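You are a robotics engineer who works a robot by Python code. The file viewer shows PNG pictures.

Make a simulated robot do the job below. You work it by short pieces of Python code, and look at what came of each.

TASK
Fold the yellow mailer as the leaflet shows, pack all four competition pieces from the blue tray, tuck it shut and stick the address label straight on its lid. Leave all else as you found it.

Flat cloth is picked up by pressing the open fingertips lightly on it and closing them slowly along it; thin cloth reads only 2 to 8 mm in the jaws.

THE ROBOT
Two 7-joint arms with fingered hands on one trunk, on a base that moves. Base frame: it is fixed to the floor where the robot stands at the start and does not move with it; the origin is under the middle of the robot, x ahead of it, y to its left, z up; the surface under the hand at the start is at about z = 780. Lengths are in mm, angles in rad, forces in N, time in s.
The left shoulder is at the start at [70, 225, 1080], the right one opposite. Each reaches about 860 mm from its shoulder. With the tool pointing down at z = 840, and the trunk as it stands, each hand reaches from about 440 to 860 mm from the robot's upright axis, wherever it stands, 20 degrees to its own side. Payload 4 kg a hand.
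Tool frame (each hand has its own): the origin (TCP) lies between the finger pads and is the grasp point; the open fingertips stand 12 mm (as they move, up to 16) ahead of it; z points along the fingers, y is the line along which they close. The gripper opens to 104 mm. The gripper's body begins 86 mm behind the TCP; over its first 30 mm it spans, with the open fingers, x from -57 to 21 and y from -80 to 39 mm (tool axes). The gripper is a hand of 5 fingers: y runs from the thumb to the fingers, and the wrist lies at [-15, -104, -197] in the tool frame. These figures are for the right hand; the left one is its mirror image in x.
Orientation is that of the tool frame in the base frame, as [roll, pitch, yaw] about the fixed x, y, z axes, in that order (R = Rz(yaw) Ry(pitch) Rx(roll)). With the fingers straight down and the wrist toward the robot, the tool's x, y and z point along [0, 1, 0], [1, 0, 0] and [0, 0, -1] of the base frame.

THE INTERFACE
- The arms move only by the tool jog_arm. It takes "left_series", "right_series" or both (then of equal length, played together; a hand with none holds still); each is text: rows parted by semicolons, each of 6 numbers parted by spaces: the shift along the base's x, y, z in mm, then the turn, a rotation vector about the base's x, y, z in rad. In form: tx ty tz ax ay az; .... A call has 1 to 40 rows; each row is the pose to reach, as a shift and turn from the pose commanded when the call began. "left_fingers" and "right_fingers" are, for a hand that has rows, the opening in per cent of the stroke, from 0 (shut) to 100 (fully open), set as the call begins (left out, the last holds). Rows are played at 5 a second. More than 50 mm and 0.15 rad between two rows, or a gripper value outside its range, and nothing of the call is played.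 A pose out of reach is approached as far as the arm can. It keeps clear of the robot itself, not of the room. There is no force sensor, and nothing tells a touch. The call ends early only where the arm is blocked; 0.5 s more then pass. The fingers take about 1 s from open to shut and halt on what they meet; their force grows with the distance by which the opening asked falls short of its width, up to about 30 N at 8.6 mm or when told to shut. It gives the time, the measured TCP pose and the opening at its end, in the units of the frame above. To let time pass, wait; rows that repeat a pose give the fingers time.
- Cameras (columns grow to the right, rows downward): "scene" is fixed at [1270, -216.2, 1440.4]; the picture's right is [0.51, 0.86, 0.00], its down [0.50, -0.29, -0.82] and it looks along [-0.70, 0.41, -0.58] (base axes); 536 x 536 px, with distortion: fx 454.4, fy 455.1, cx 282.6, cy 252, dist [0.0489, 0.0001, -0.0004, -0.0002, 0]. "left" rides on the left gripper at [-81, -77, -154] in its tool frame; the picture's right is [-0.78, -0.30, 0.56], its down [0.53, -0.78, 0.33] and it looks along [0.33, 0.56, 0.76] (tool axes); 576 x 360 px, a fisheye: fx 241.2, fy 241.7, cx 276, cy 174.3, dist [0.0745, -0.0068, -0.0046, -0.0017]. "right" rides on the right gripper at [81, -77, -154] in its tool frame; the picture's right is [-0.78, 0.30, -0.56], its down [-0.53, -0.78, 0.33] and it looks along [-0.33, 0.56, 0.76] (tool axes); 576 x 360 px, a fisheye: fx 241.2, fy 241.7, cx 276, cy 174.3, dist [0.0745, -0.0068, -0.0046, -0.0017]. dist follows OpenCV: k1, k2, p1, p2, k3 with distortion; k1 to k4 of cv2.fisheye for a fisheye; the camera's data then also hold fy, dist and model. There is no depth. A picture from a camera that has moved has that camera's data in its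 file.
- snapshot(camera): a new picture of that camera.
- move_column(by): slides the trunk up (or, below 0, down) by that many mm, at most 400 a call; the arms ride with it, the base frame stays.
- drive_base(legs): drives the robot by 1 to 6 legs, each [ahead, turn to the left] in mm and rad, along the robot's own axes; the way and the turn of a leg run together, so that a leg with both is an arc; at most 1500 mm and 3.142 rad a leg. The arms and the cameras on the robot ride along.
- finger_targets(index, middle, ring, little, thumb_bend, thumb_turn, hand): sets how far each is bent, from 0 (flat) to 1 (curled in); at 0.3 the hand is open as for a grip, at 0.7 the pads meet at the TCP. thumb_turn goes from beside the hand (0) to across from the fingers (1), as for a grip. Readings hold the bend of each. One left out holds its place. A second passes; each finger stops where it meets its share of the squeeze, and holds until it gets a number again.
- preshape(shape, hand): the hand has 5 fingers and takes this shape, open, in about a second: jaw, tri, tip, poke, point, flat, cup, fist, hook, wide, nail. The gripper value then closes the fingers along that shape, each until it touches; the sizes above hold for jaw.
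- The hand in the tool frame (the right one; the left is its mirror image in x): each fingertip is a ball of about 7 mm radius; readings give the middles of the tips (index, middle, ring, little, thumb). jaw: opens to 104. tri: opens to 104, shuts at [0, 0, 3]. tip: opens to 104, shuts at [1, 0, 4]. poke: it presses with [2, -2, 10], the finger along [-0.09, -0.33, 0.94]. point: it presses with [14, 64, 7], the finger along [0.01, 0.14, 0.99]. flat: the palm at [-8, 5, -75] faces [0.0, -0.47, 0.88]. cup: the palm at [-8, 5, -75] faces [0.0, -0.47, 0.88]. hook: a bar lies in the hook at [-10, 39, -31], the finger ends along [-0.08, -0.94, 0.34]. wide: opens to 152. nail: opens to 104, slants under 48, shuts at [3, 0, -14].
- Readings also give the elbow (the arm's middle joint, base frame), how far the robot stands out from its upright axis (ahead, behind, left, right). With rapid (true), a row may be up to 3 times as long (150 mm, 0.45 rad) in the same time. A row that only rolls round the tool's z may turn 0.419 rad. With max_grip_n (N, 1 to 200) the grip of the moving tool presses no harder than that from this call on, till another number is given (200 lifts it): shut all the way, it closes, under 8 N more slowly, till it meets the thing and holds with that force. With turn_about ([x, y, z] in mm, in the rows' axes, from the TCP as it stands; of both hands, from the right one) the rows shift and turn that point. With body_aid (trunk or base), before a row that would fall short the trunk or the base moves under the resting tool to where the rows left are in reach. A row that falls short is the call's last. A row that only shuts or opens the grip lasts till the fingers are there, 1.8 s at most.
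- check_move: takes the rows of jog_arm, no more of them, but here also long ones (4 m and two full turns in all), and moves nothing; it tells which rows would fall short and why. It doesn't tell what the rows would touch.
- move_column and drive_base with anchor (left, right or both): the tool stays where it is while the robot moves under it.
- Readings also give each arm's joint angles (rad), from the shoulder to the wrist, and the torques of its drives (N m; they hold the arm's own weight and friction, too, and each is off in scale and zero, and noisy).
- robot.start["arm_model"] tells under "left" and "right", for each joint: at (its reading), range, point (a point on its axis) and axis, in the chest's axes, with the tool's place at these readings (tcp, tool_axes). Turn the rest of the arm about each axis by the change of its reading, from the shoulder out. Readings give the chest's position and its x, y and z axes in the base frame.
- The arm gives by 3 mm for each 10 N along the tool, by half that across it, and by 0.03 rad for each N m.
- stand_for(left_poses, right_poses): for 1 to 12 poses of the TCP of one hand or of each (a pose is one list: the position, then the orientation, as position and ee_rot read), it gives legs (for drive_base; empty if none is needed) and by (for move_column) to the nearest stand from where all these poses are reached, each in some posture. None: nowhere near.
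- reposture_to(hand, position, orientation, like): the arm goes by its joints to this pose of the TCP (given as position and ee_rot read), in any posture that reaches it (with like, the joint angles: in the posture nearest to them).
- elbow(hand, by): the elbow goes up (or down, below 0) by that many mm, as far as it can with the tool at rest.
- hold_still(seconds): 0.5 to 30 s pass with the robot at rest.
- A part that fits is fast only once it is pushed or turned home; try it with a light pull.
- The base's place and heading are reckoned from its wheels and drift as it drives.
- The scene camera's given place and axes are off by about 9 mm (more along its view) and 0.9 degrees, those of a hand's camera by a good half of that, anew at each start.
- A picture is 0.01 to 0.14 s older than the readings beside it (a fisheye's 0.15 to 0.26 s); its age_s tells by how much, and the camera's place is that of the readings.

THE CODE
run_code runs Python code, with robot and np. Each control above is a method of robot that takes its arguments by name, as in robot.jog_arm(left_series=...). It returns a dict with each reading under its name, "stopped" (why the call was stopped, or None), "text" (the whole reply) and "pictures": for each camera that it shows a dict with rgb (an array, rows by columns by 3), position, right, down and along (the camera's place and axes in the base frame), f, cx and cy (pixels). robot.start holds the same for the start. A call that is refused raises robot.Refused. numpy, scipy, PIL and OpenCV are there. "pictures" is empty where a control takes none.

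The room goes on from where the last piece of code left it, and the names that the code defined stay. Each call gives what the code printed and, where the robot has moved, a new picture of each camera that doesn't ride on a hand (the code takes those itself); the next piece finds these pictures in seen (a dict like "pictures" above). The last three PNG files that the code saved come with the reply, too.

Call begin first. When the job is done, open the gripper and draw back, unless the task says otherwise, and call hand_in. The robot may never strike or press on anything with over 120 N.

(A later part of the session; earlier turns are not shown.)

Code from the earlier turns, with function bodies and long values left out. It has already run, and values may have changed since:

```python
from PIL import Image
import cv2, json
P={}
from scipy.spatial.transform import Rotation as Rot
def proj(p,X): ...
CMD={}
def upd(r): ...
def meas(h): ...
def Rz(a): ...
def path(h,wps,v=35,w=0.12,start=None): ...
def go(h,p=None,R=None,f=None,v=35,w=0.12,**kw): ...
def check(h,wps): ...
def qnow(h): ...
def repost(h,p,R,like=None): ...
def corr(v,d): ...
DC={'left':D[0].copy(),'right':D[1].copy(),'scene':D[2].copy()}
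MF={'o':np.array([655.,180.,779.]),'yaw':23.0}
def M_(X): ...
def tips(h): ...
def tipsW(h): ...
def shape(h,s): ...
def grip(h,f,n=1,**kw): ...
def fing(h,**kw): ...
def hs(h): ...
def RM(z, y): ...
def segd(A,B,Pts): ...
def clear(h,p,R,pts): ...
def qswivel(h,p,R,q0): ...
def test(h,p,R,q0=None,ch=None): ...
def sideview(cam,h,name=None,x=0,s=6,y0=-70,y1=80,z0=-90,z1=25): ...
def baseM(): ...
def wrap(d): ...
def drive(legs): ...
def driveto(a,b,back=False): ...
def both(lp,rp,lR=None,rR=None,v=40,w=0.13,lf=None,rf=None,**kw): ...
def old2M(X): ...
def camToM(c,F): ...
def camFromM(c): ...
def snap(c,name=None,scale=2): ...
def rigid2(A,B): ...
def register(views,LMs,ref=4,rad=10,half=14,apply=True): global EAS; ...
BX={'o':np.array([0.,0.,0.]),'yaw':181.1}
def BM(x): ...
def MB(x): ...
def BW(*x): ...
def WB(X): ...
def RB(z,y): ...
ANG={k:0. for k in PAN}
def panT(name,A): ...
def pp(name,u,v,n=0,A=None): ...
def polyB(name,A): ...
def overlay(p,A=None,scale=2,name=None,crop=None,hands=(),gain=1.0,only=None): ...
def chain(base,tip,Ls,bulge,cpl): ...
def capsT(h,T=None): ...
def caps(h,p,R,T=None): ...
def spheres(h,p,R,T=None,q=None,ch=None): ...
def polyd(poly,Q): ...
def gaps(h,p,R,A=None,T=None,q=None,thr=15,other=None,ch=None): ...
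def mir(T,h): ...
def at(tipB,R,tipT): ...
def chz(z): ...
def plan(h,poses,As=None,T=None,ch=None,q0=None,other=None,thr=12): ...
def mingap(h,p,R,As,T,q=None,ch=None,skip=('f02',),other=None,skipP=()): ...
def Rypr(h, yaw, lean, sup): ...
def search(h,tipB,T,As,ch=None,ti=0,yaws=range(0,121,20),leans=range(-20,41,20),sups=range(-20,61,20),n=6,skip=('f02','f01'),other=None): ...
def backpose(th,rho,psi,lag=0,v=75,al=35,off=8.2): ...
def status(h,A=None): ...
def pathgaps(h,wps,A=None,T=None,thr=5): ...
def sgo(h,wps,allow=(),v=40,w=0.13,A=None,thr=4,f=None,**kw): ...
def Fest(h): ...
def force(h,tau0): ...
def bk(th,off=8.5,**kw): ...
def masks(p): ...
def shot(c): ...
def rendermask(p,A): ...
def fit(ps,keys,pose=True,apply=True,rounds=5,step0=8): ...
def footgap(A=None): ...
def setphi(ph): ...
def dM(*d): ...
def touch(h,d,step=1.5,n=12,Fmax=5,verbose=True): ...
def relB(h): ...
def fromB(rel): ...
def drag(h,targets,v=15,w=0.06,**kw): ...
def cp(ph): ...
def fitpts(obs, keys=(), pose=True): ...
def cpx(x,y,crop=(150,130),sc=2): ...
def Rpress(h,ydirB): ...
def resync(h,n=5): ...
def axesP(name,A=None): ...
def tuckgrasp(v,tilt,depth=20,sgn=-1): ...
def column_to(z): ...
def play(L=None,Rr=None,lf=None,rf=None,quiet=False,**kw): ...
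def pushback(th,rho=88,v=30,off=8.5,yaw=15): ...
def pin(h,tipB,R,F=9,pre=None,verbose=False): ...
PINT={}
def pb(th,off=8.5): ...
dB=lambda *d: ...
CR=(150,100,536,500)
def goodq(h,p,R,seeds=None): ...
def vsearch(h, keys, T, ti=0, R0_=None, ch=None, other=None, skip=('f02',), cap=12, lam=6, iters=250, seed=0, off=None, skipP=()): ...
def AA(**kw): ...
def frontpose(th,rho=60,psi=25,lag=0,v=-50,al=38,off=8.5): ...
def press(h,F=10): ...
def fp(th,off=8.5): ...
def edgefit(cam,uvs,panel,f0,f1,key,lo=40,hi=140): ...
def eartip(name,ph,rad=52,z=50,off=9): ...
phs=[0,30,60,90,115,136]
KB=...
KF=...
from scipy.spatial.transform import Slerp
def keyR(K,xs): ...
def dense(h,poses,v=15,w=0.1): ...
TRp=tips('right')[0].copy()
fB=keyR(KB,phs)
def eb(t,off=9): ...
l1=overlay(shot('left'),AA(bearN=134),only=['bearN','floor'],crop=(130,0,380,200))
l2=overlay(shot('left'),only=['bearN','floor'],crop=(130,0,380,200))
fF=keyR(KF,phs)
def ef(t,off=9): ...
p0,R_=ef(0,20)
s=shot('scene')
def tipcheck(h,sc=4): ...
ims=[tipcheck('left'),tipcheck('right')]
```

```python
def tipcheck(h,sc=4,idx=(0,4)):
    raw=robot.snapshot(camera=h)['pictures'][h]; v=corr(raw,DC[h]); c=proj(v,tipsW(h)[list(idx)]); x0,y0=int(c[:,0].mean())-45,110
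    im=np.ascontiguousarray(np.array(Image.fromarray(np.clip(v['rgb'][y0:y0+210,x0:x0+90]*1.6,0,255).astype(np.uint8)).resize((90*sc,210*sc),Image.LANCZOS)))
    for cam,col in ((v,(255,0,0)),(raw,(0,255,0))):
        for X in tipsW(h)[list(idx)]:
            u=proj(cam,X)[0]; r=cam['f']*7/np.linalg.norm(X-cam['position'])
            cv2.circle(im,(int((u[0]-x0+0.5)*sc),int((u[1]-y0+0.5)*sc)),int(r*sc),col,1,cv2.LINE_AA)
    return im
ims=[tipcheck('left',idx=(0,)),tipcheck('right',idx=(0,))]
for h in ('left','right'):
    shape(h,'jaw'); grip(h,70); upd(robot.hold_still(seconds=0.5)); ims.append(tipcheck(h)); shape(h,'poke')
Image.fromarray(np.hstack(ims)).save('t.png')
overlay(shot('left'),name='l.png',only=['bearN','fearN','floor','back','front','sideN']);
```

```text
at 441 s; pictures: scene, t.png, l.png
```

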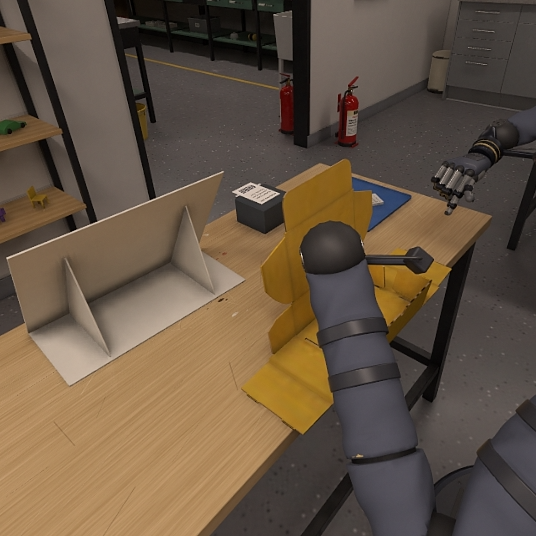

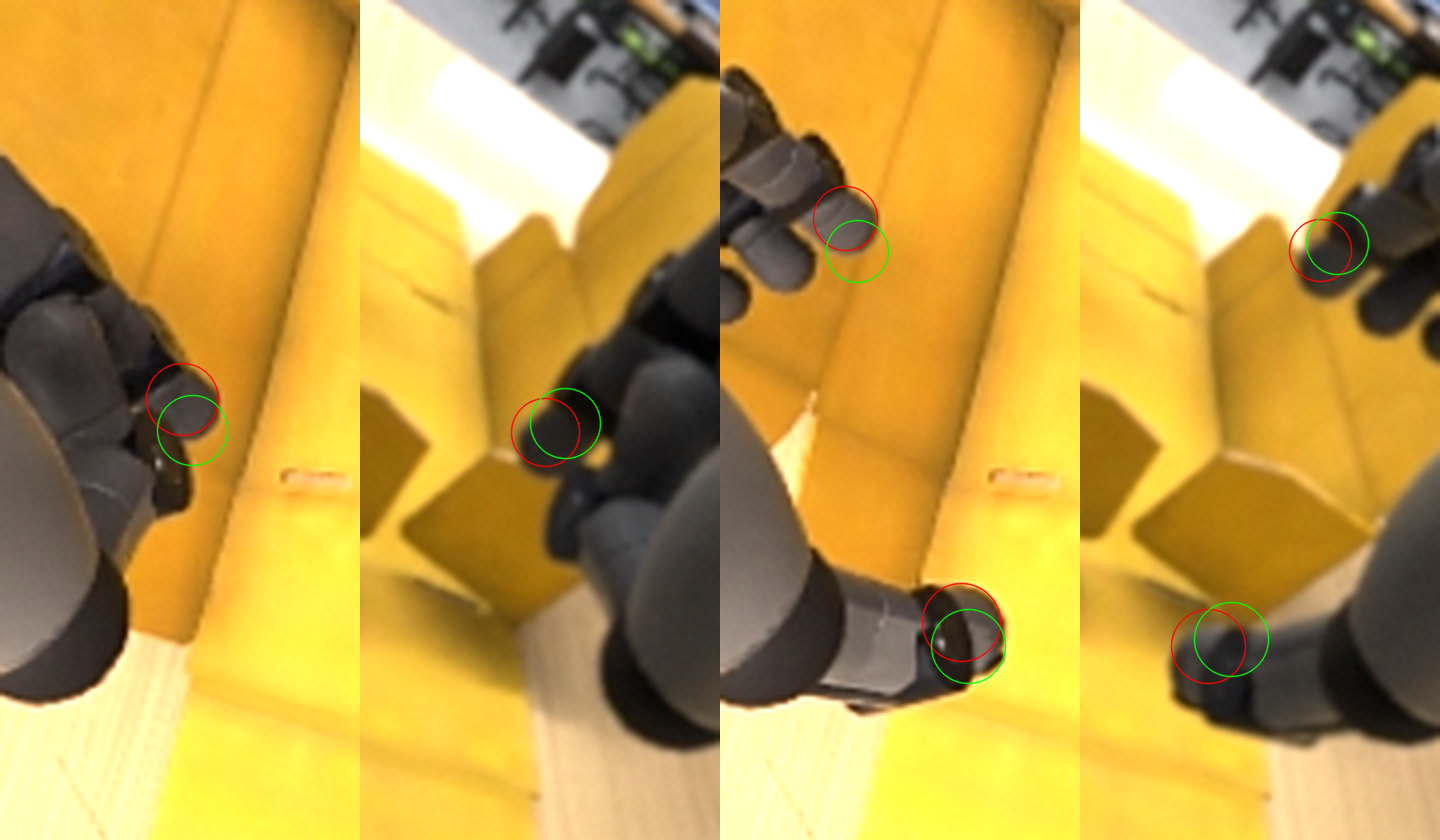

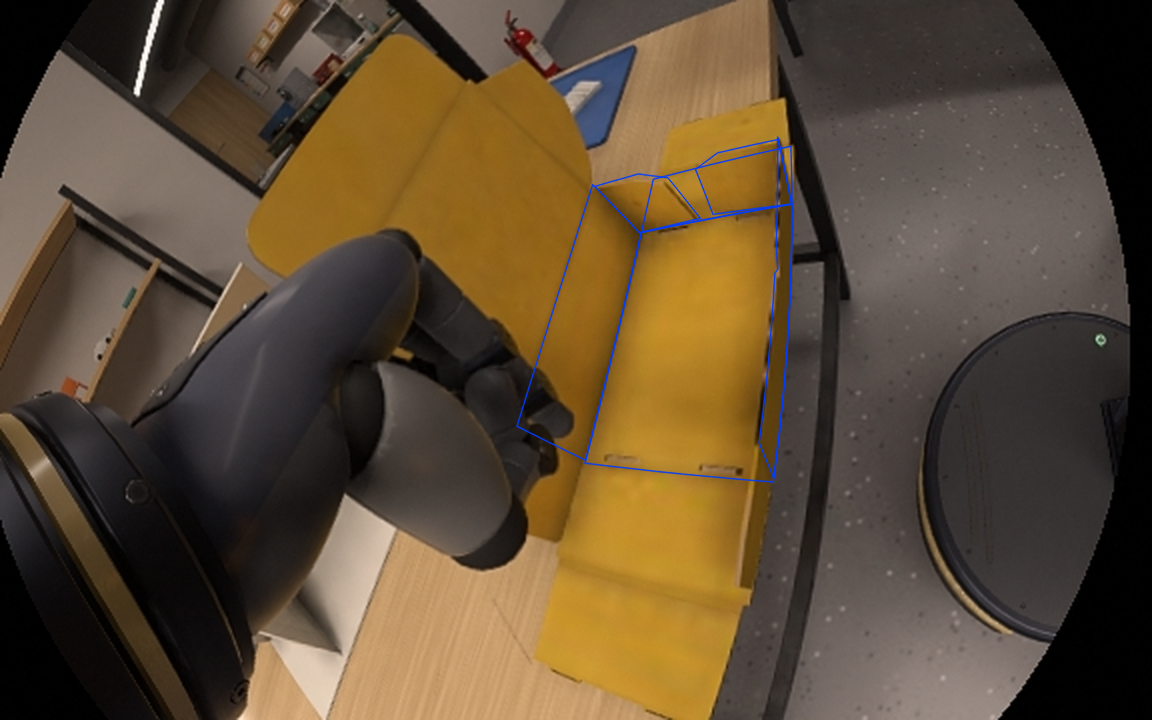

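```python
def RBox(): return Rz(MF['yaw']+BX['yaw'])
def mirR(R): return RBox()@np.diag([1,-1,1])@RBox().T@R@np.diag([-1,1,1])
def repost_if(h,p,R,seeds=None):
    q,m,pts=goodq(h,p,R,seeds); repost(h,p,R,q)
sgo('left',[(BW(-40,260,190),Rypr('left',70,30,0))])
s=shot('scene'); fit([s],['back'],step0=2)
print(qnow('right'))
TRp=tips('right')[0].copy(); TLp=tips('left')[0].copy()
RpR=RBox()@Rz(-MF['yaw'])@Rypr('right',85,17,-3)
sgo('right',[at((-10,-80,140),RpR,TRp),at((0,-40,60),RpR,TRp),at((5,-30,15),RpR,TRp)],thr=2)
press('right',10); status('right')
def ebP(t,off=9): return at(eartip('bearP',t,z=45,rad=55,off=off),mirR(fB(t)),TLp)
def efP(t,off=9): return at(eartip('fearP',t,off=off),mirR(fF(t)),TLp)
oth=spheres('right',*meas('right'),None,qnow('right'))
plan('left',[ebP(t) for t in (0,60,138)],[AA(bearP=t) for t in (0,60,138)],tips('left'),other=oth,thr=6);
plan('left',[efP(t) for t in (0,60,138)],[AA(bearP=93,fearP=t) for t in (0,60,138)],tips('left'),other=oth,thr=6);
```

```text
left t 442.5 pos [793.8  37.8 968.2] err [ 0.2   2.38 -1.1 ] rot err [0.001, 0.005, 0.004] w 0.0 elb [1176.3, -39.7, 968.5]
fit {'back': 83.5} [-117.6  -42.4    0. ] 356.2
[ 1.2   1.53 -1.67  1.98 -0.26  0.81  1.28]
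right t 445.0 pos [679.1 292.2 797.4] err [1.51 0.91 0.93] rot err [0.004, -0.003, 0.005] w 0.0 elb [679.3, 709.6, 1118.0]
pin right F [-3.42 -1.71 17.19] tip [  3.88 -30.2   10.99]
right tipB [  3.9 -30.2  11. ] thumbB [-10.  -23.1  51.1] q [ 1.26  0.66 -1.96  1.69 -1.03  0.18  2.09] elb [-242. -460.  330.] {'floor': ('f02', 1.3), 'table': ('f02', 3.7)}
0 e0 m0.58 elb [-299.  312.  221.] wr [ 10. 300. 186.] {'bearP': ('f02', 0.8)}
1 e0 m0.79 elb [-405.  329.  156.] wr [-96. 317. 134.] {'bearP': ('f02', 0.8)}
2 e0 m0.68 elb [-486.  259.  105.] wr [-176.  235.   96.] {'bearP': ('f02', 0.8)}
0 e0 m0.52 elb [-518.  476.  299.] wr [-320.  308.  127.] {'fearP': ('f02', 0.8)}
1 e0 m0.65 elb [-491.  457.  262.] wr [-275.  294.  110.] {'fearP': ('f02', 0.8)}
2 e0 m0.91 elb [-397.  430.  260.] wr [-193.  266.   92.] {'fearP': ('f02', 0.8)}
at 446 s; pictures: scene
```

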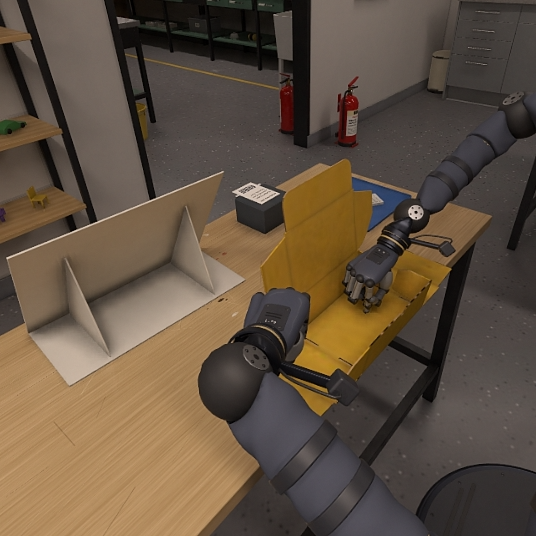

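```python
p0,R_=ebP(0,20)
sgo('left',[(p0+dB(-60,130,70),Rypr('left',75,35,0)),(p0+dB(0,70,10),R_),(p0,R_)],thr=3)
play(L=dense('left',[ebP(t) for t in list(range(0,141,9))+[141]])+[ebP(141)]*3,quiet=True)
play(L=dense('left',[ebP(t) for t in range(125,55,-10)]),quiet=True); ANG['bearP']=92
p0,R_=efP(0,20)
sgo('left',[(CMD['left'][0]+dB(0,30,20),None),(CMD['left'][0]+dB(-20,70,90),None),(p0+dB(-30,50,90),R_),(p0+dB(-10,0,10),R_),(p0,R_)],thr=3)
play(L=dense('left',[efP(t) for t in list(range(0,141,9))+[141]])+[efP(141)]*3,quiet=True)
play(L=dense('left',[efP(t) for t in range(125,55,-10)]),quiet=True); ANG['fearP']=92
sgo('left',[(CMD['left'][0]+dB(10,40,60),Rypr('left',80,25,0)),(BW(10,190,150),Rypr('left',80,10,0))],thr=2); upd(robot.hold_still(seconds=0.7))
E4=['bearN','fearN','bearP','fearP','floor']
overlay(shot('left'),only=E4,name='l.png'); overlay(shot('right'),name='r.png',only=E4);
```

```text
left t 449.0 pos [634.5  80.3 824.2] err [0.83 2.41 0.26] rot err [-0.001, -0.003, -0.0] w 0.0 elb [959.1, 14.7, 992.1]
left t 460.2 pos [834.2 131.7 829.7] err [-0.47  0.47 -0.21] rot err [0.004, -0.002, -0.002] w 0.0 elb [1280.8, 147.0, 903.1]
left t 469.4 pos [728.5  87.7 928.3] err [-0.97 -0.1  -1.  ] rot err [-0.0, -0.004, 0.003] w 0.0 elb [1064.8, -38.5, 981.6]
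at 470 s; pictures: scene, l.png, r.png
```

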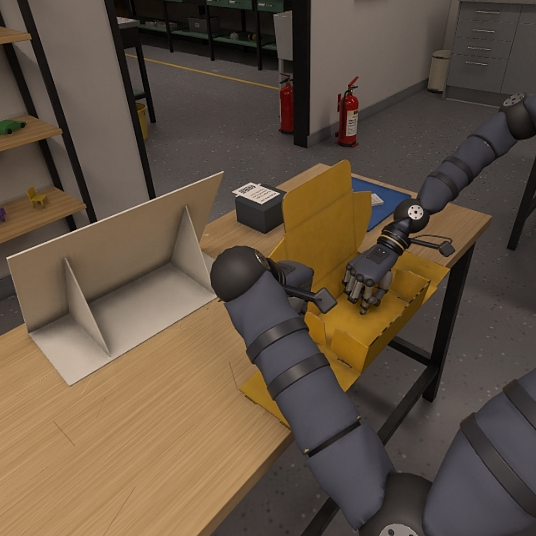

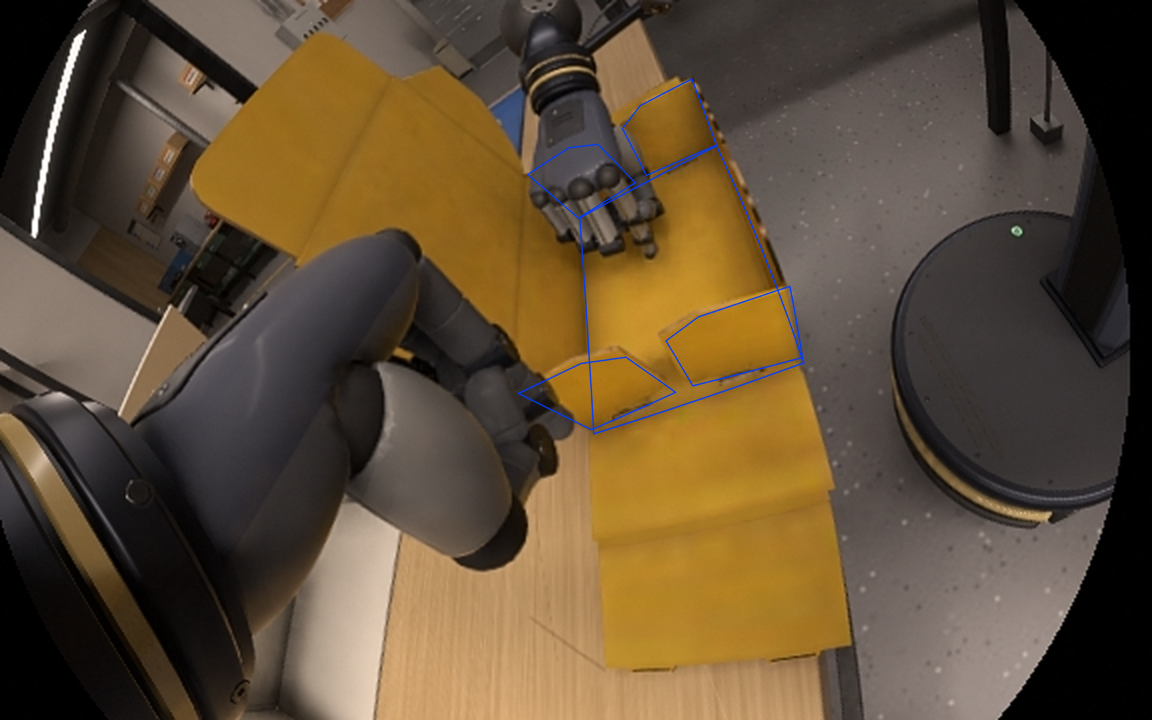

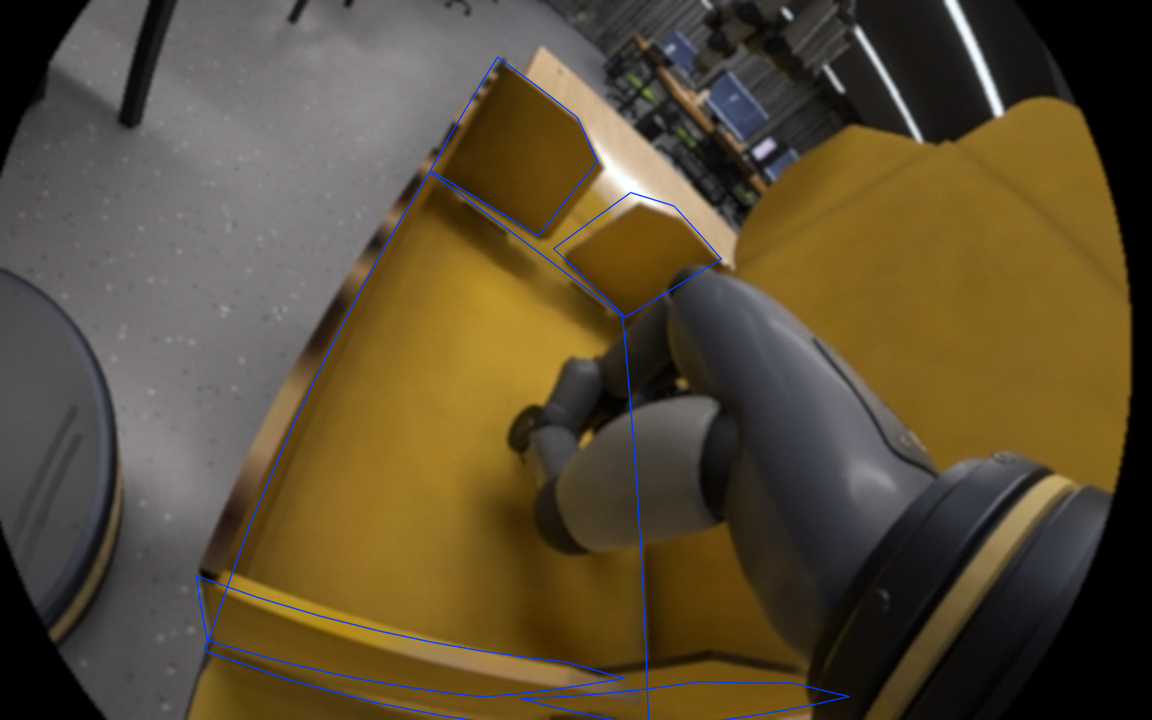

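```python
ANG.update(bearP=96,fearP=96,bearN=93,fearN=93,back=84,front=84)
def SA(k,th,be): return AA(**{'side'+k:th,'spine'+k:be/2,'inner'+k:be/2})
def sidetip(k,th,be,rho,u,off=9):
    s_=1 if k=='P' else -1; A=SA(k,th,be)
    return pp('side'+k if rho<78 else 'inner'+k,u,s_*(121+rho),-off,A)
oth=spheres('right',*meas('right'),None,qnow('right'))
SK=[(0,0,62,-68),(20,0,62,-68),(45,0,62,-62),(70,0,62,-50),(90,0,62,-35),(90,0,135,-25),(90,45,138,-15),(90,90,140,-10),(90,120,135,-10),(90,140,125,-10)]
TL=tips('left').copy()
KS=vsearch('left',[(sidetip('P',*x),[SA('P',*x[:2])]) for x in SK],TL,R0_=RB((0.5,-0.55,0.67),(0.74,0.67,0)),other=oth,cap=7,skip=('f02','f01'))
plan('left',[at(t,R,TL[0]) for t,R in KS],[SA('P',*x[:2]) for x in SK],TL,other=oth,thr=7);
```

```text
[-68. 183.  -8.] gap 7.5 z [ 0.75 -0.56  0.35] y [ 0.66  0.68 -0.32] turn 27
[-68. 182.  14.] gap 7.5 z [ 0.75 -0.56  0.35] y [ 0.66  0.68 -0.32] turn 0
[-62. 171.  39.] gap 7.9 z [ 0.82 -0.49  0.31] y [ 0.57  0.74 -0.34] turn 7
[-50. 151.  57.] gap 7.2 z [ 0.85 -0.46  0.24] y [ 0.52  0.77 -0.36] turn 5
[-35. 130.  64.] gap 7.1 z [ 0.81 -0.58  0.11] y [ 0.57  0.7  -0.43] turn 12
[-25. 130. 136.] gap 7.1 z [ 0.81 -0.58  0.11] y [ 0.57  0.7  -0.43] turn 0
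[-15.  87. 130.] gap 7.0 z [ 0.67 -0.71 -0.2 ] y [ 0.63  0.7  -0.34] turn 22
[-10.  61.  93.] gap 7.1 z [ 0.54 -0.45 -0.71] y [ 0.58  0.81 -0.08] turn 36
[-10.  67.  65.] gap 7.2 z [ 0.37 -0.12 -0.92] y [0.6  0.78 0.14] turn 26
[-10.  82.  56.] gap 7.2 z [ 0.28  0.1  -0.95] y [0.57 0.78 0.25] turn 14
0 e0 m0.88 elb [-586.  327.  137.] wr [-388.  193.  -61.] {'sideP': ('f02', 0.8), 'spineP': ('f02', 6.8), 'table': ('f02', 6.4)}
1 e0 m0.85 elb [-592.  338.  145.] wr [-388.  192.  -39.] {'sideP': ('f02', 0.8)}
2 e0 m0.77 elb [-615.  318.  141.] wr [-389.  160.   -3.] {'sideP': ('f02', 0.8)}
3 e0 m0.65 elb [-626.  293.  133.] wr [-382.  131.   30.] {'sideP': ('f02', 0.8)}
4 e0 m0.53 elb [-623.  300.  135.] wr [-365.  141.   69.] {'sideP': ('f02', 0.8)}
5 e0 m0.30 elb [-579.  354.  153.] wr [-355.  140.  142.] {'innerP': ('f02', 0.8)}
6 e0 m0.23 elb [-466.  407.  196.] wr [-330.  128.  188.] {'innerP': ('f02', 0.8)}
7 e0 m0.18 elb [-521.  214.   92.] wr [-301.   44.  231.] {'innerP': ('f02', 0.8)}
8 e0 m0.30 elb [-521.  123.   93.] wr [-276.  -10.  228.] {'innerP': ('f02', 0.8)}
9 e0 m0.23 elb [-503.  103.   96.] wr [-257.  -42.  218.] {'innerP': ('f02', 0.8)}
at 470 s; pictures: none, as the robot has not moved
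```

```python
seeds={3:RB((0.7,-0.7,0.15),(0.7,0.7,-0.1)),4:RB((0.55,-0.83,0),(0.8,0.53,0.25)),5:RB((0.45,-0.87,-0.15),(0.8,0.35,0.5)),6:Rypr('left',70,50,25),7:Rypr('left',70,25,10),8:Rypr('left',65,5,0),9:Rypr('left',60,-8,0)}
for i,R in seeds.items():
    x=SK[i]; KS[i]=vsearch('left',[(sidetip('P',*x),[SA('P',*x[:2])])],TL,R0_=R,other=oth,cap=6,lam=15,skip=('f02','f01'))[0]
plan('left',[at(t,R,TL[0]) for t,R in KS],[SA('P',*x[:2]) for x in SK],TL,other=oth,thr=7);
```

```text
[-50. 151.  57.] gap 6.5 z [ 0.7  -0.69  0.15] y [ 0.71  0.69 -0.13] turn 2
[-35. 130.  64.] gap 7.6 z [ 0.55 -0.83  0.  ] y [0.81 0.53 0.25] turn 0
[-25. 130. 136.] gap 21.2 z [ 0.45 -0.88 -0.15] y [0.8  0.33 0.49] turn 0
[-15.  87. 130.] gap 34.4 z [ 0.11 -0.67 -0.74] y [ 0.46 -0.62  0.64] turn 21
[-10.  61.  93.] gap 23.3 z [ 0.01 -0.45 -0.89] y [ 0.37 -0.83  0.42] turn 0
[-10.  67.  65.] gap 17.5 z [ 0.04 -0.08 -1.  ] y [ 0.48 -0.87  0.09] turn 0
[-10.  82.  56.] gap 16.3 z [-0.08  0.12 -0.99] y [ 0.55 -0.82 -0.14] turn 0
0 e0 m0.88 elb [-586.  327.  137.] wr [-388.  193.  -61.] {'sideP': ('f02', 0.8), 'spineP': ('f02', 6.8), 'table': ('f02', 6.4)}
1 e0 m0.85 elb [-592.  338.  145.] wr [-388.  192.  -39.] {'sideP': ('f02', 0.8)}
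2 e0 m0.77 elb [-615.  318.  141.] wr [-389.  160.   -3.] {'sideP': ('f02', 0.8)}
3 e0 m0.69 elb [-594.  355.  157.] wr [-368.  190.   23.] {'sideP': ('f02', 0.8), 'table': ('f30', 6.5)}
4 e0 m0.78 elb [-546.  381.  167.] wr [-327.  217.   20.] {'sideP': ('f02', 0.8)}
5 e0 m0.59 elb [-523.  424.  209.] wr [-291.  248.  100.] {'innerP': ('f02', 0.8)}
6 e0 m0.67 elb [-381.  451.  317.] wr [-167.  254.  207.] {'innerP': ('f02', 0.8)}
7 e0 m0.72 elb [-317.  421.  349.] wr [-134.  202.  226.] {'innerP': ('f02', 0.8)}
8 e0 m0.02 elb [-238.  329.  490.] wr [-158.  142.  256.] {'innerP': ('f02', 0.8), 'hand': ('f10', 'palm', 27.5)}
9 e119 m0.02 elb [-224.  254.  543.] wr [-146.   73.  303.] {'innerP': ('f02', 0.8)}
at 470 s; pictures: none, as the robot has not moved
```

```python
KS[8]=(KS[8][0],Rypr('left',65,15,0)); KS[9]=(KS[9][0],Rypr('left',60,5,0))
fS=keyR(KS,list(range(len(KS)))); SKa=np.array(SK,float)
def sk(i): return [np.interp(i,np.arange(len(SK)),SKa[:,j]) for j in range(4)]
def spP(i,off=9): return at(sidetip('P',*sk(i),off=off),fS(i),tips('left')[0] if False else TLp)
p0,R_=spP(0,22)
sgo('left',[(BW(-130,260,150),Rypr('left',50,45,30)),(p0+dB(-60,30,60),R_),(p0+dB(-50,10,-5),R_),(p0,R_)],thr=3)
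status('left')
play(L=dense('left',[spP(i) for i in np.arange(0,1.01,0.25)],v=8),quiet=True)
ANG.update(SA('P',20,0)); s1=overlay(shot('scene'),crop=CR)
play(L=dense('left',[spP(i) for i in np.arange(1.25,4.01,0.25)],v=10),quiet=True)
ANG.update(SA('P',90,0)); s2=overlay(shot('scene'),crop=CR); Image.fromarray(np.hstack([s1,s2])).save('s.png')
EP=E4+['sideP','innerP','front','back']
overlay(shot('left'),only=EP,name='l.png'); overlay(shot('right'),name='r.png',only=EP);
```

```text
left t 476.7 pos [806.7 114.8 755.4] err [ 1.55  0.14 -0.08] rot err [0.002, 0.003, 0.003] w 0.0 elb [1246.5, 242.6, 887.7]
left tipB [-69.7 181.5 -19.7] thumbB [-104.7  206.1  -32.1] q [-0.43 -0.02  0.08  1.43  2.81 -0.7  -0.78] elb [-635.  159.  108.] {}
at 482 s; pictures: scene, s.png, l.png, r.png
```

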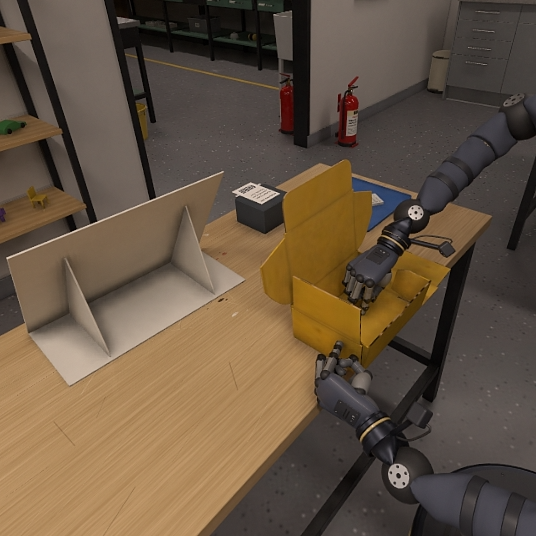

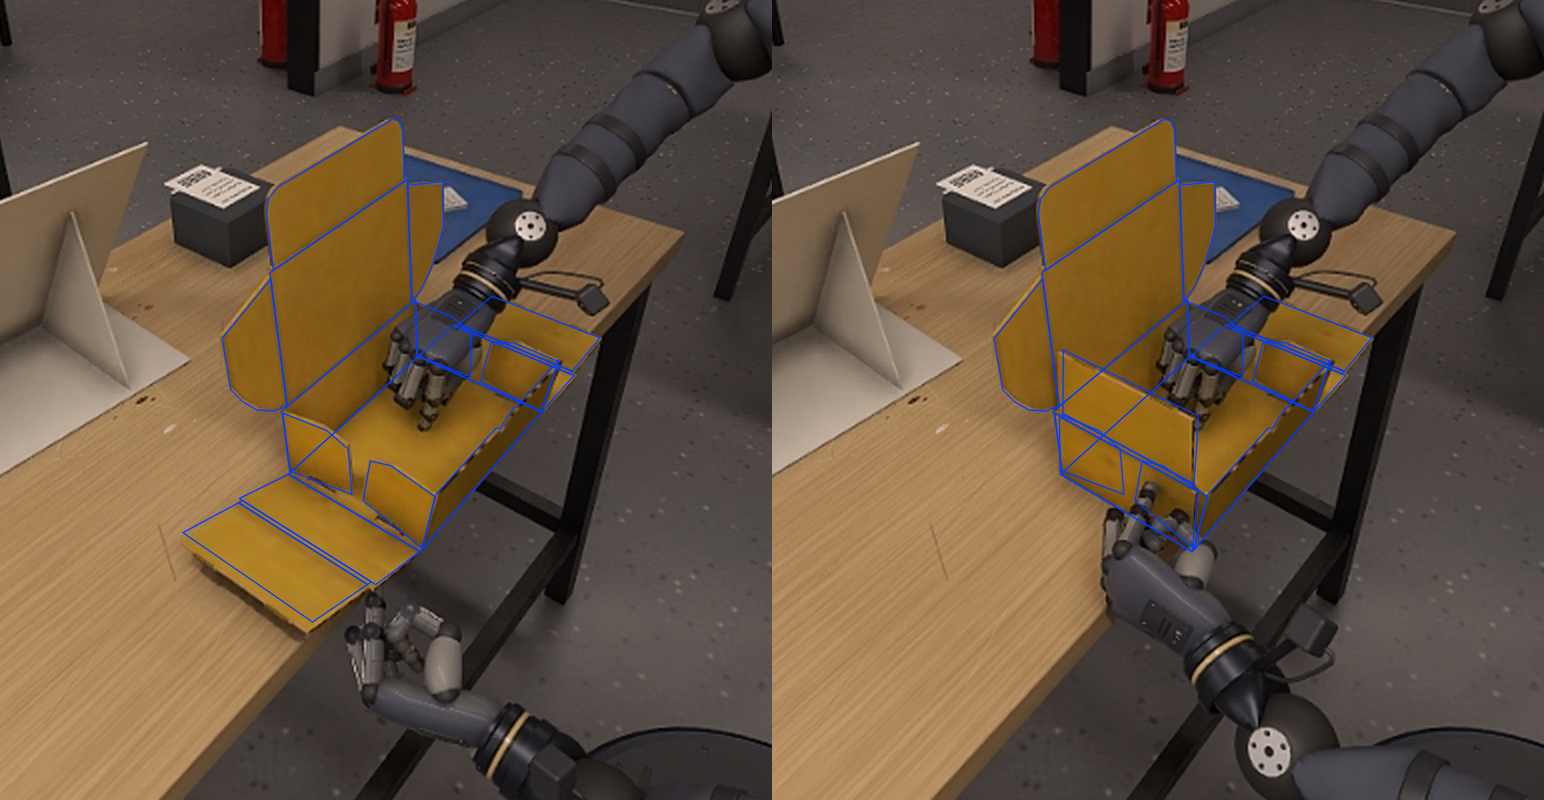

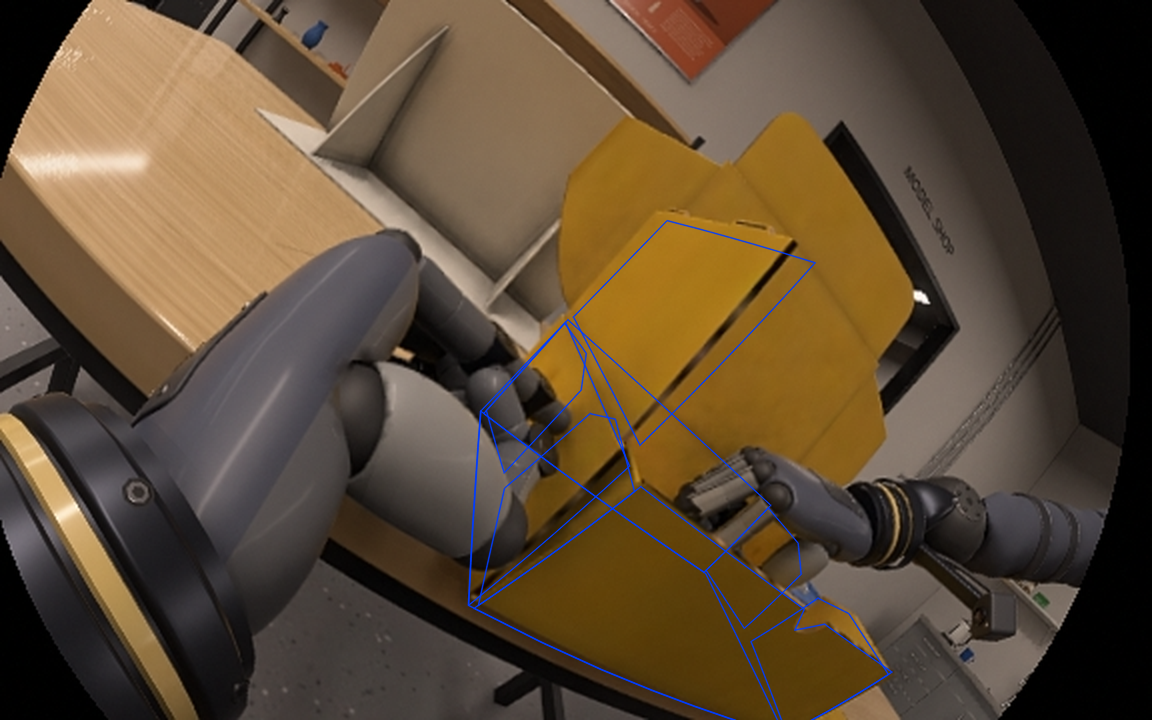

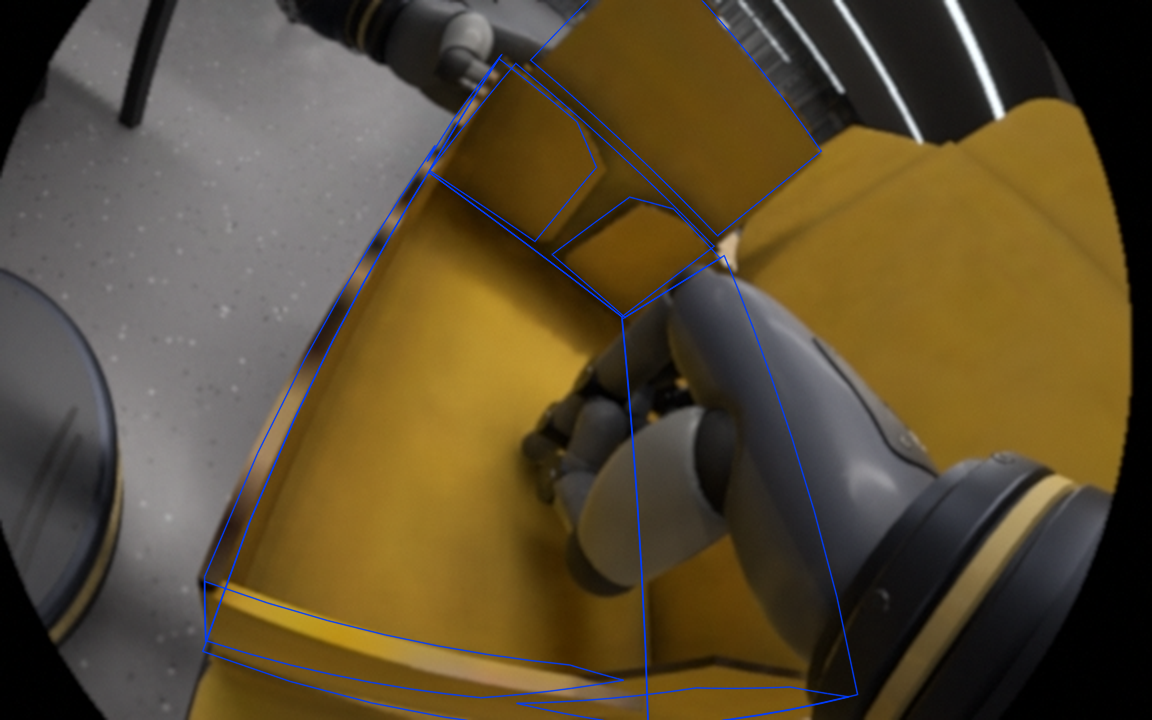

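```python
print(qnow('left'))
r=check('left',[spP(i) for i in np.arange(4.5,9.01,0.5)])
if 'fall short' not in r['text']:
    play(L=dense('left',[spP(i,off=10) for i in np.arange(4.25,5.01,0.25)]+[spP(i) for i in np.arange(5.25,7.01,0.25)],v=10),quiet=True)
    ANG.update(SA('P',90,90)); s1=overlay(shot('scene'),crop=CR,only=EP); r1=overlay(shot('right'),only=EP,crop=(150,0,450,220))
    play(L=dense('left',[spP(i) for i in np.arange(7.25,9.01,0.25)],v=8),quiet=True); upd(robot.hold_still(seconds=1))
    ANG.update(SA('P',90,140)); s2=overlay(shot('scene'),crop=CR,only=EP); r2=overlay(shot('right'),only=EP,crop=(150,0,450,220))
    Image.fromarray(np.hstack([s1,s2])).save('s.png'); Image.fromarray(np.hstack([r1,r2])).save('r.png')
    overlay(shot('left'),only=EP,name='l.png'); status('left')
```

```text
[-0.39  0.15 -0.02  1.73  2.47 -0.56 -0.98]
every row is in reach
left fingertips at the last pose, as now bent (base frame): [[721.0, 198.0, 835.0], [721.0, 183.0, 884.0], [713.0, 168.0, 891.0], [707.0, 158.0, 897.0], [730.0, 195.0, 878.0]]
left tipB [-14.4  87.7  58.1] thumbB [-17.2  87.1 100. ] q [ 0.52  0.7  -0.81  1.96  1.01 -1.05 -0.22] elb [-381.  376.  199.] {'fearP': ('t1', 7.5), 'spineP': ('t1', 6.7), 'innerP': ('f02', -2.1)}
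at 491 s; pictures: scene, s.png, r.png, l.png
```

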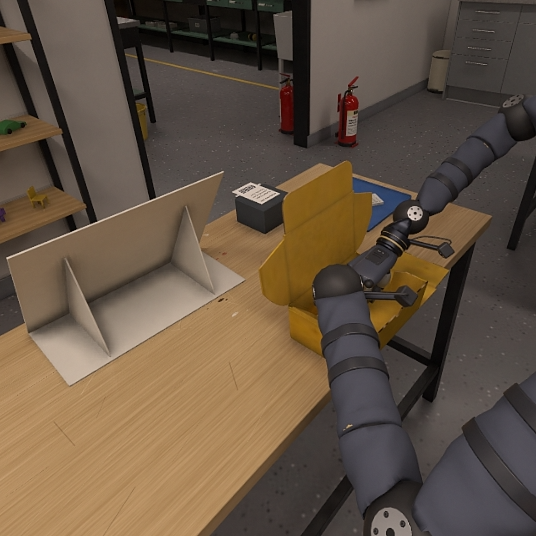

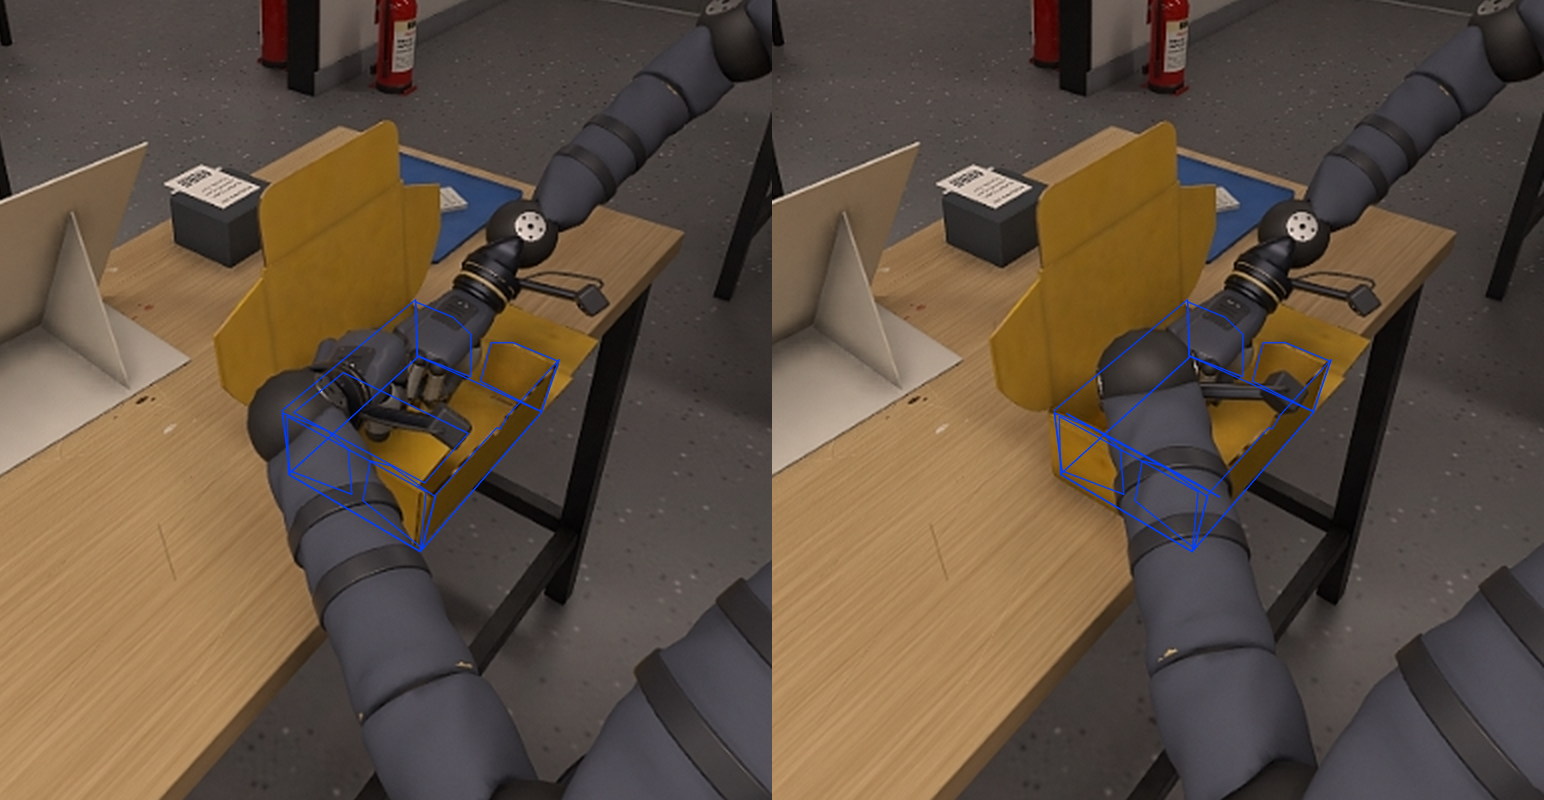

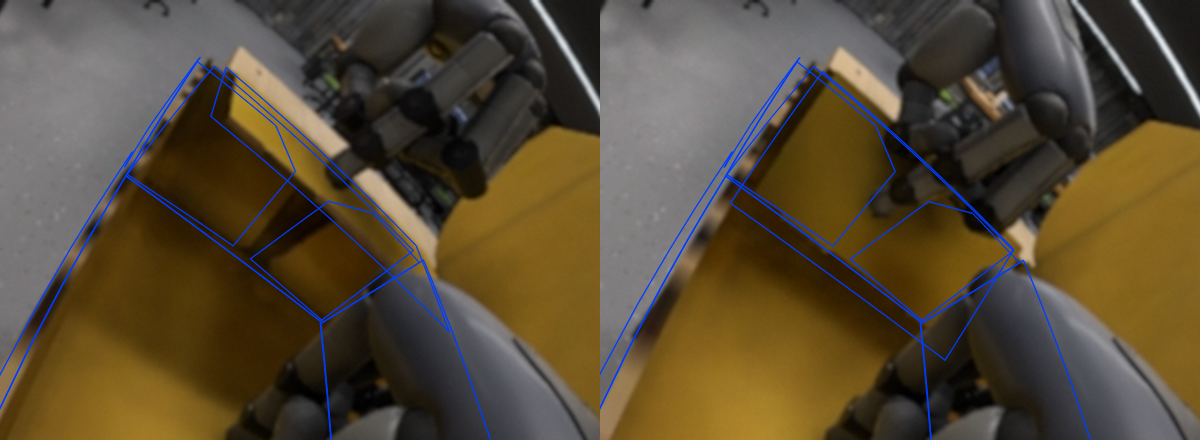

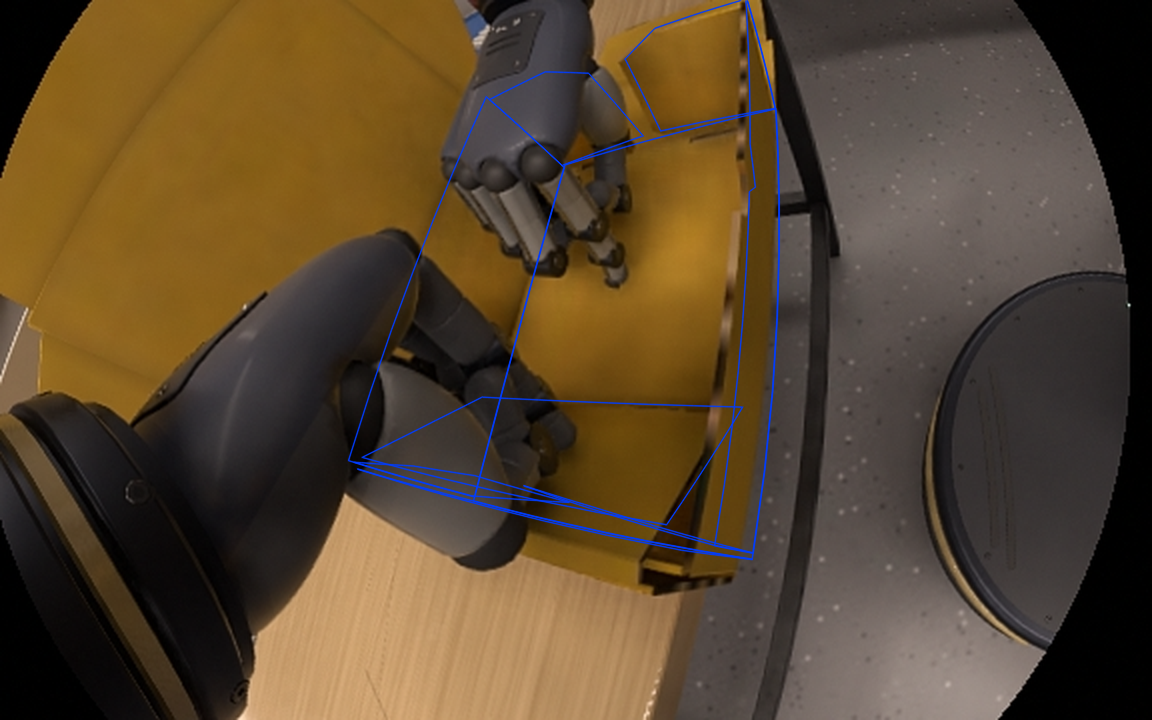

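```python
print(force('right',PINT['right']))
play(L=dense('left',[spP(8.5),spP(8),spP(7.5)],v=8),quiet=True)
go('left',CMD['left'][0]+dB(-10,10,70),v=15,quiet=True)
sgo('left',[(BW(-20,200,220),Rypr('left',80,10,0))],thr=-5); upd(robot.hold_still(seconds=0.7))
l=shot('left'); rr=shot('right'); ANG.update(SA('P',70,100))
overlay(l,only=EP,name='l.png'); overlay(rr,only=EP,name='r.png')
s=shot('scene'); overlay(s,crop=CR,name='s.png');
```

```text
[ 2.82  3.97 11.97]
left t 496.2 pos [760.6  85.6 997.4] err [-0.41  0.11 -1.9 ] rot err [0.004, -0.003, 0.003] w 0.0 elb [1093.6, -102.3, 1064.8]
at 497 s; pictures: scene, l.png, r.png, s.png
```

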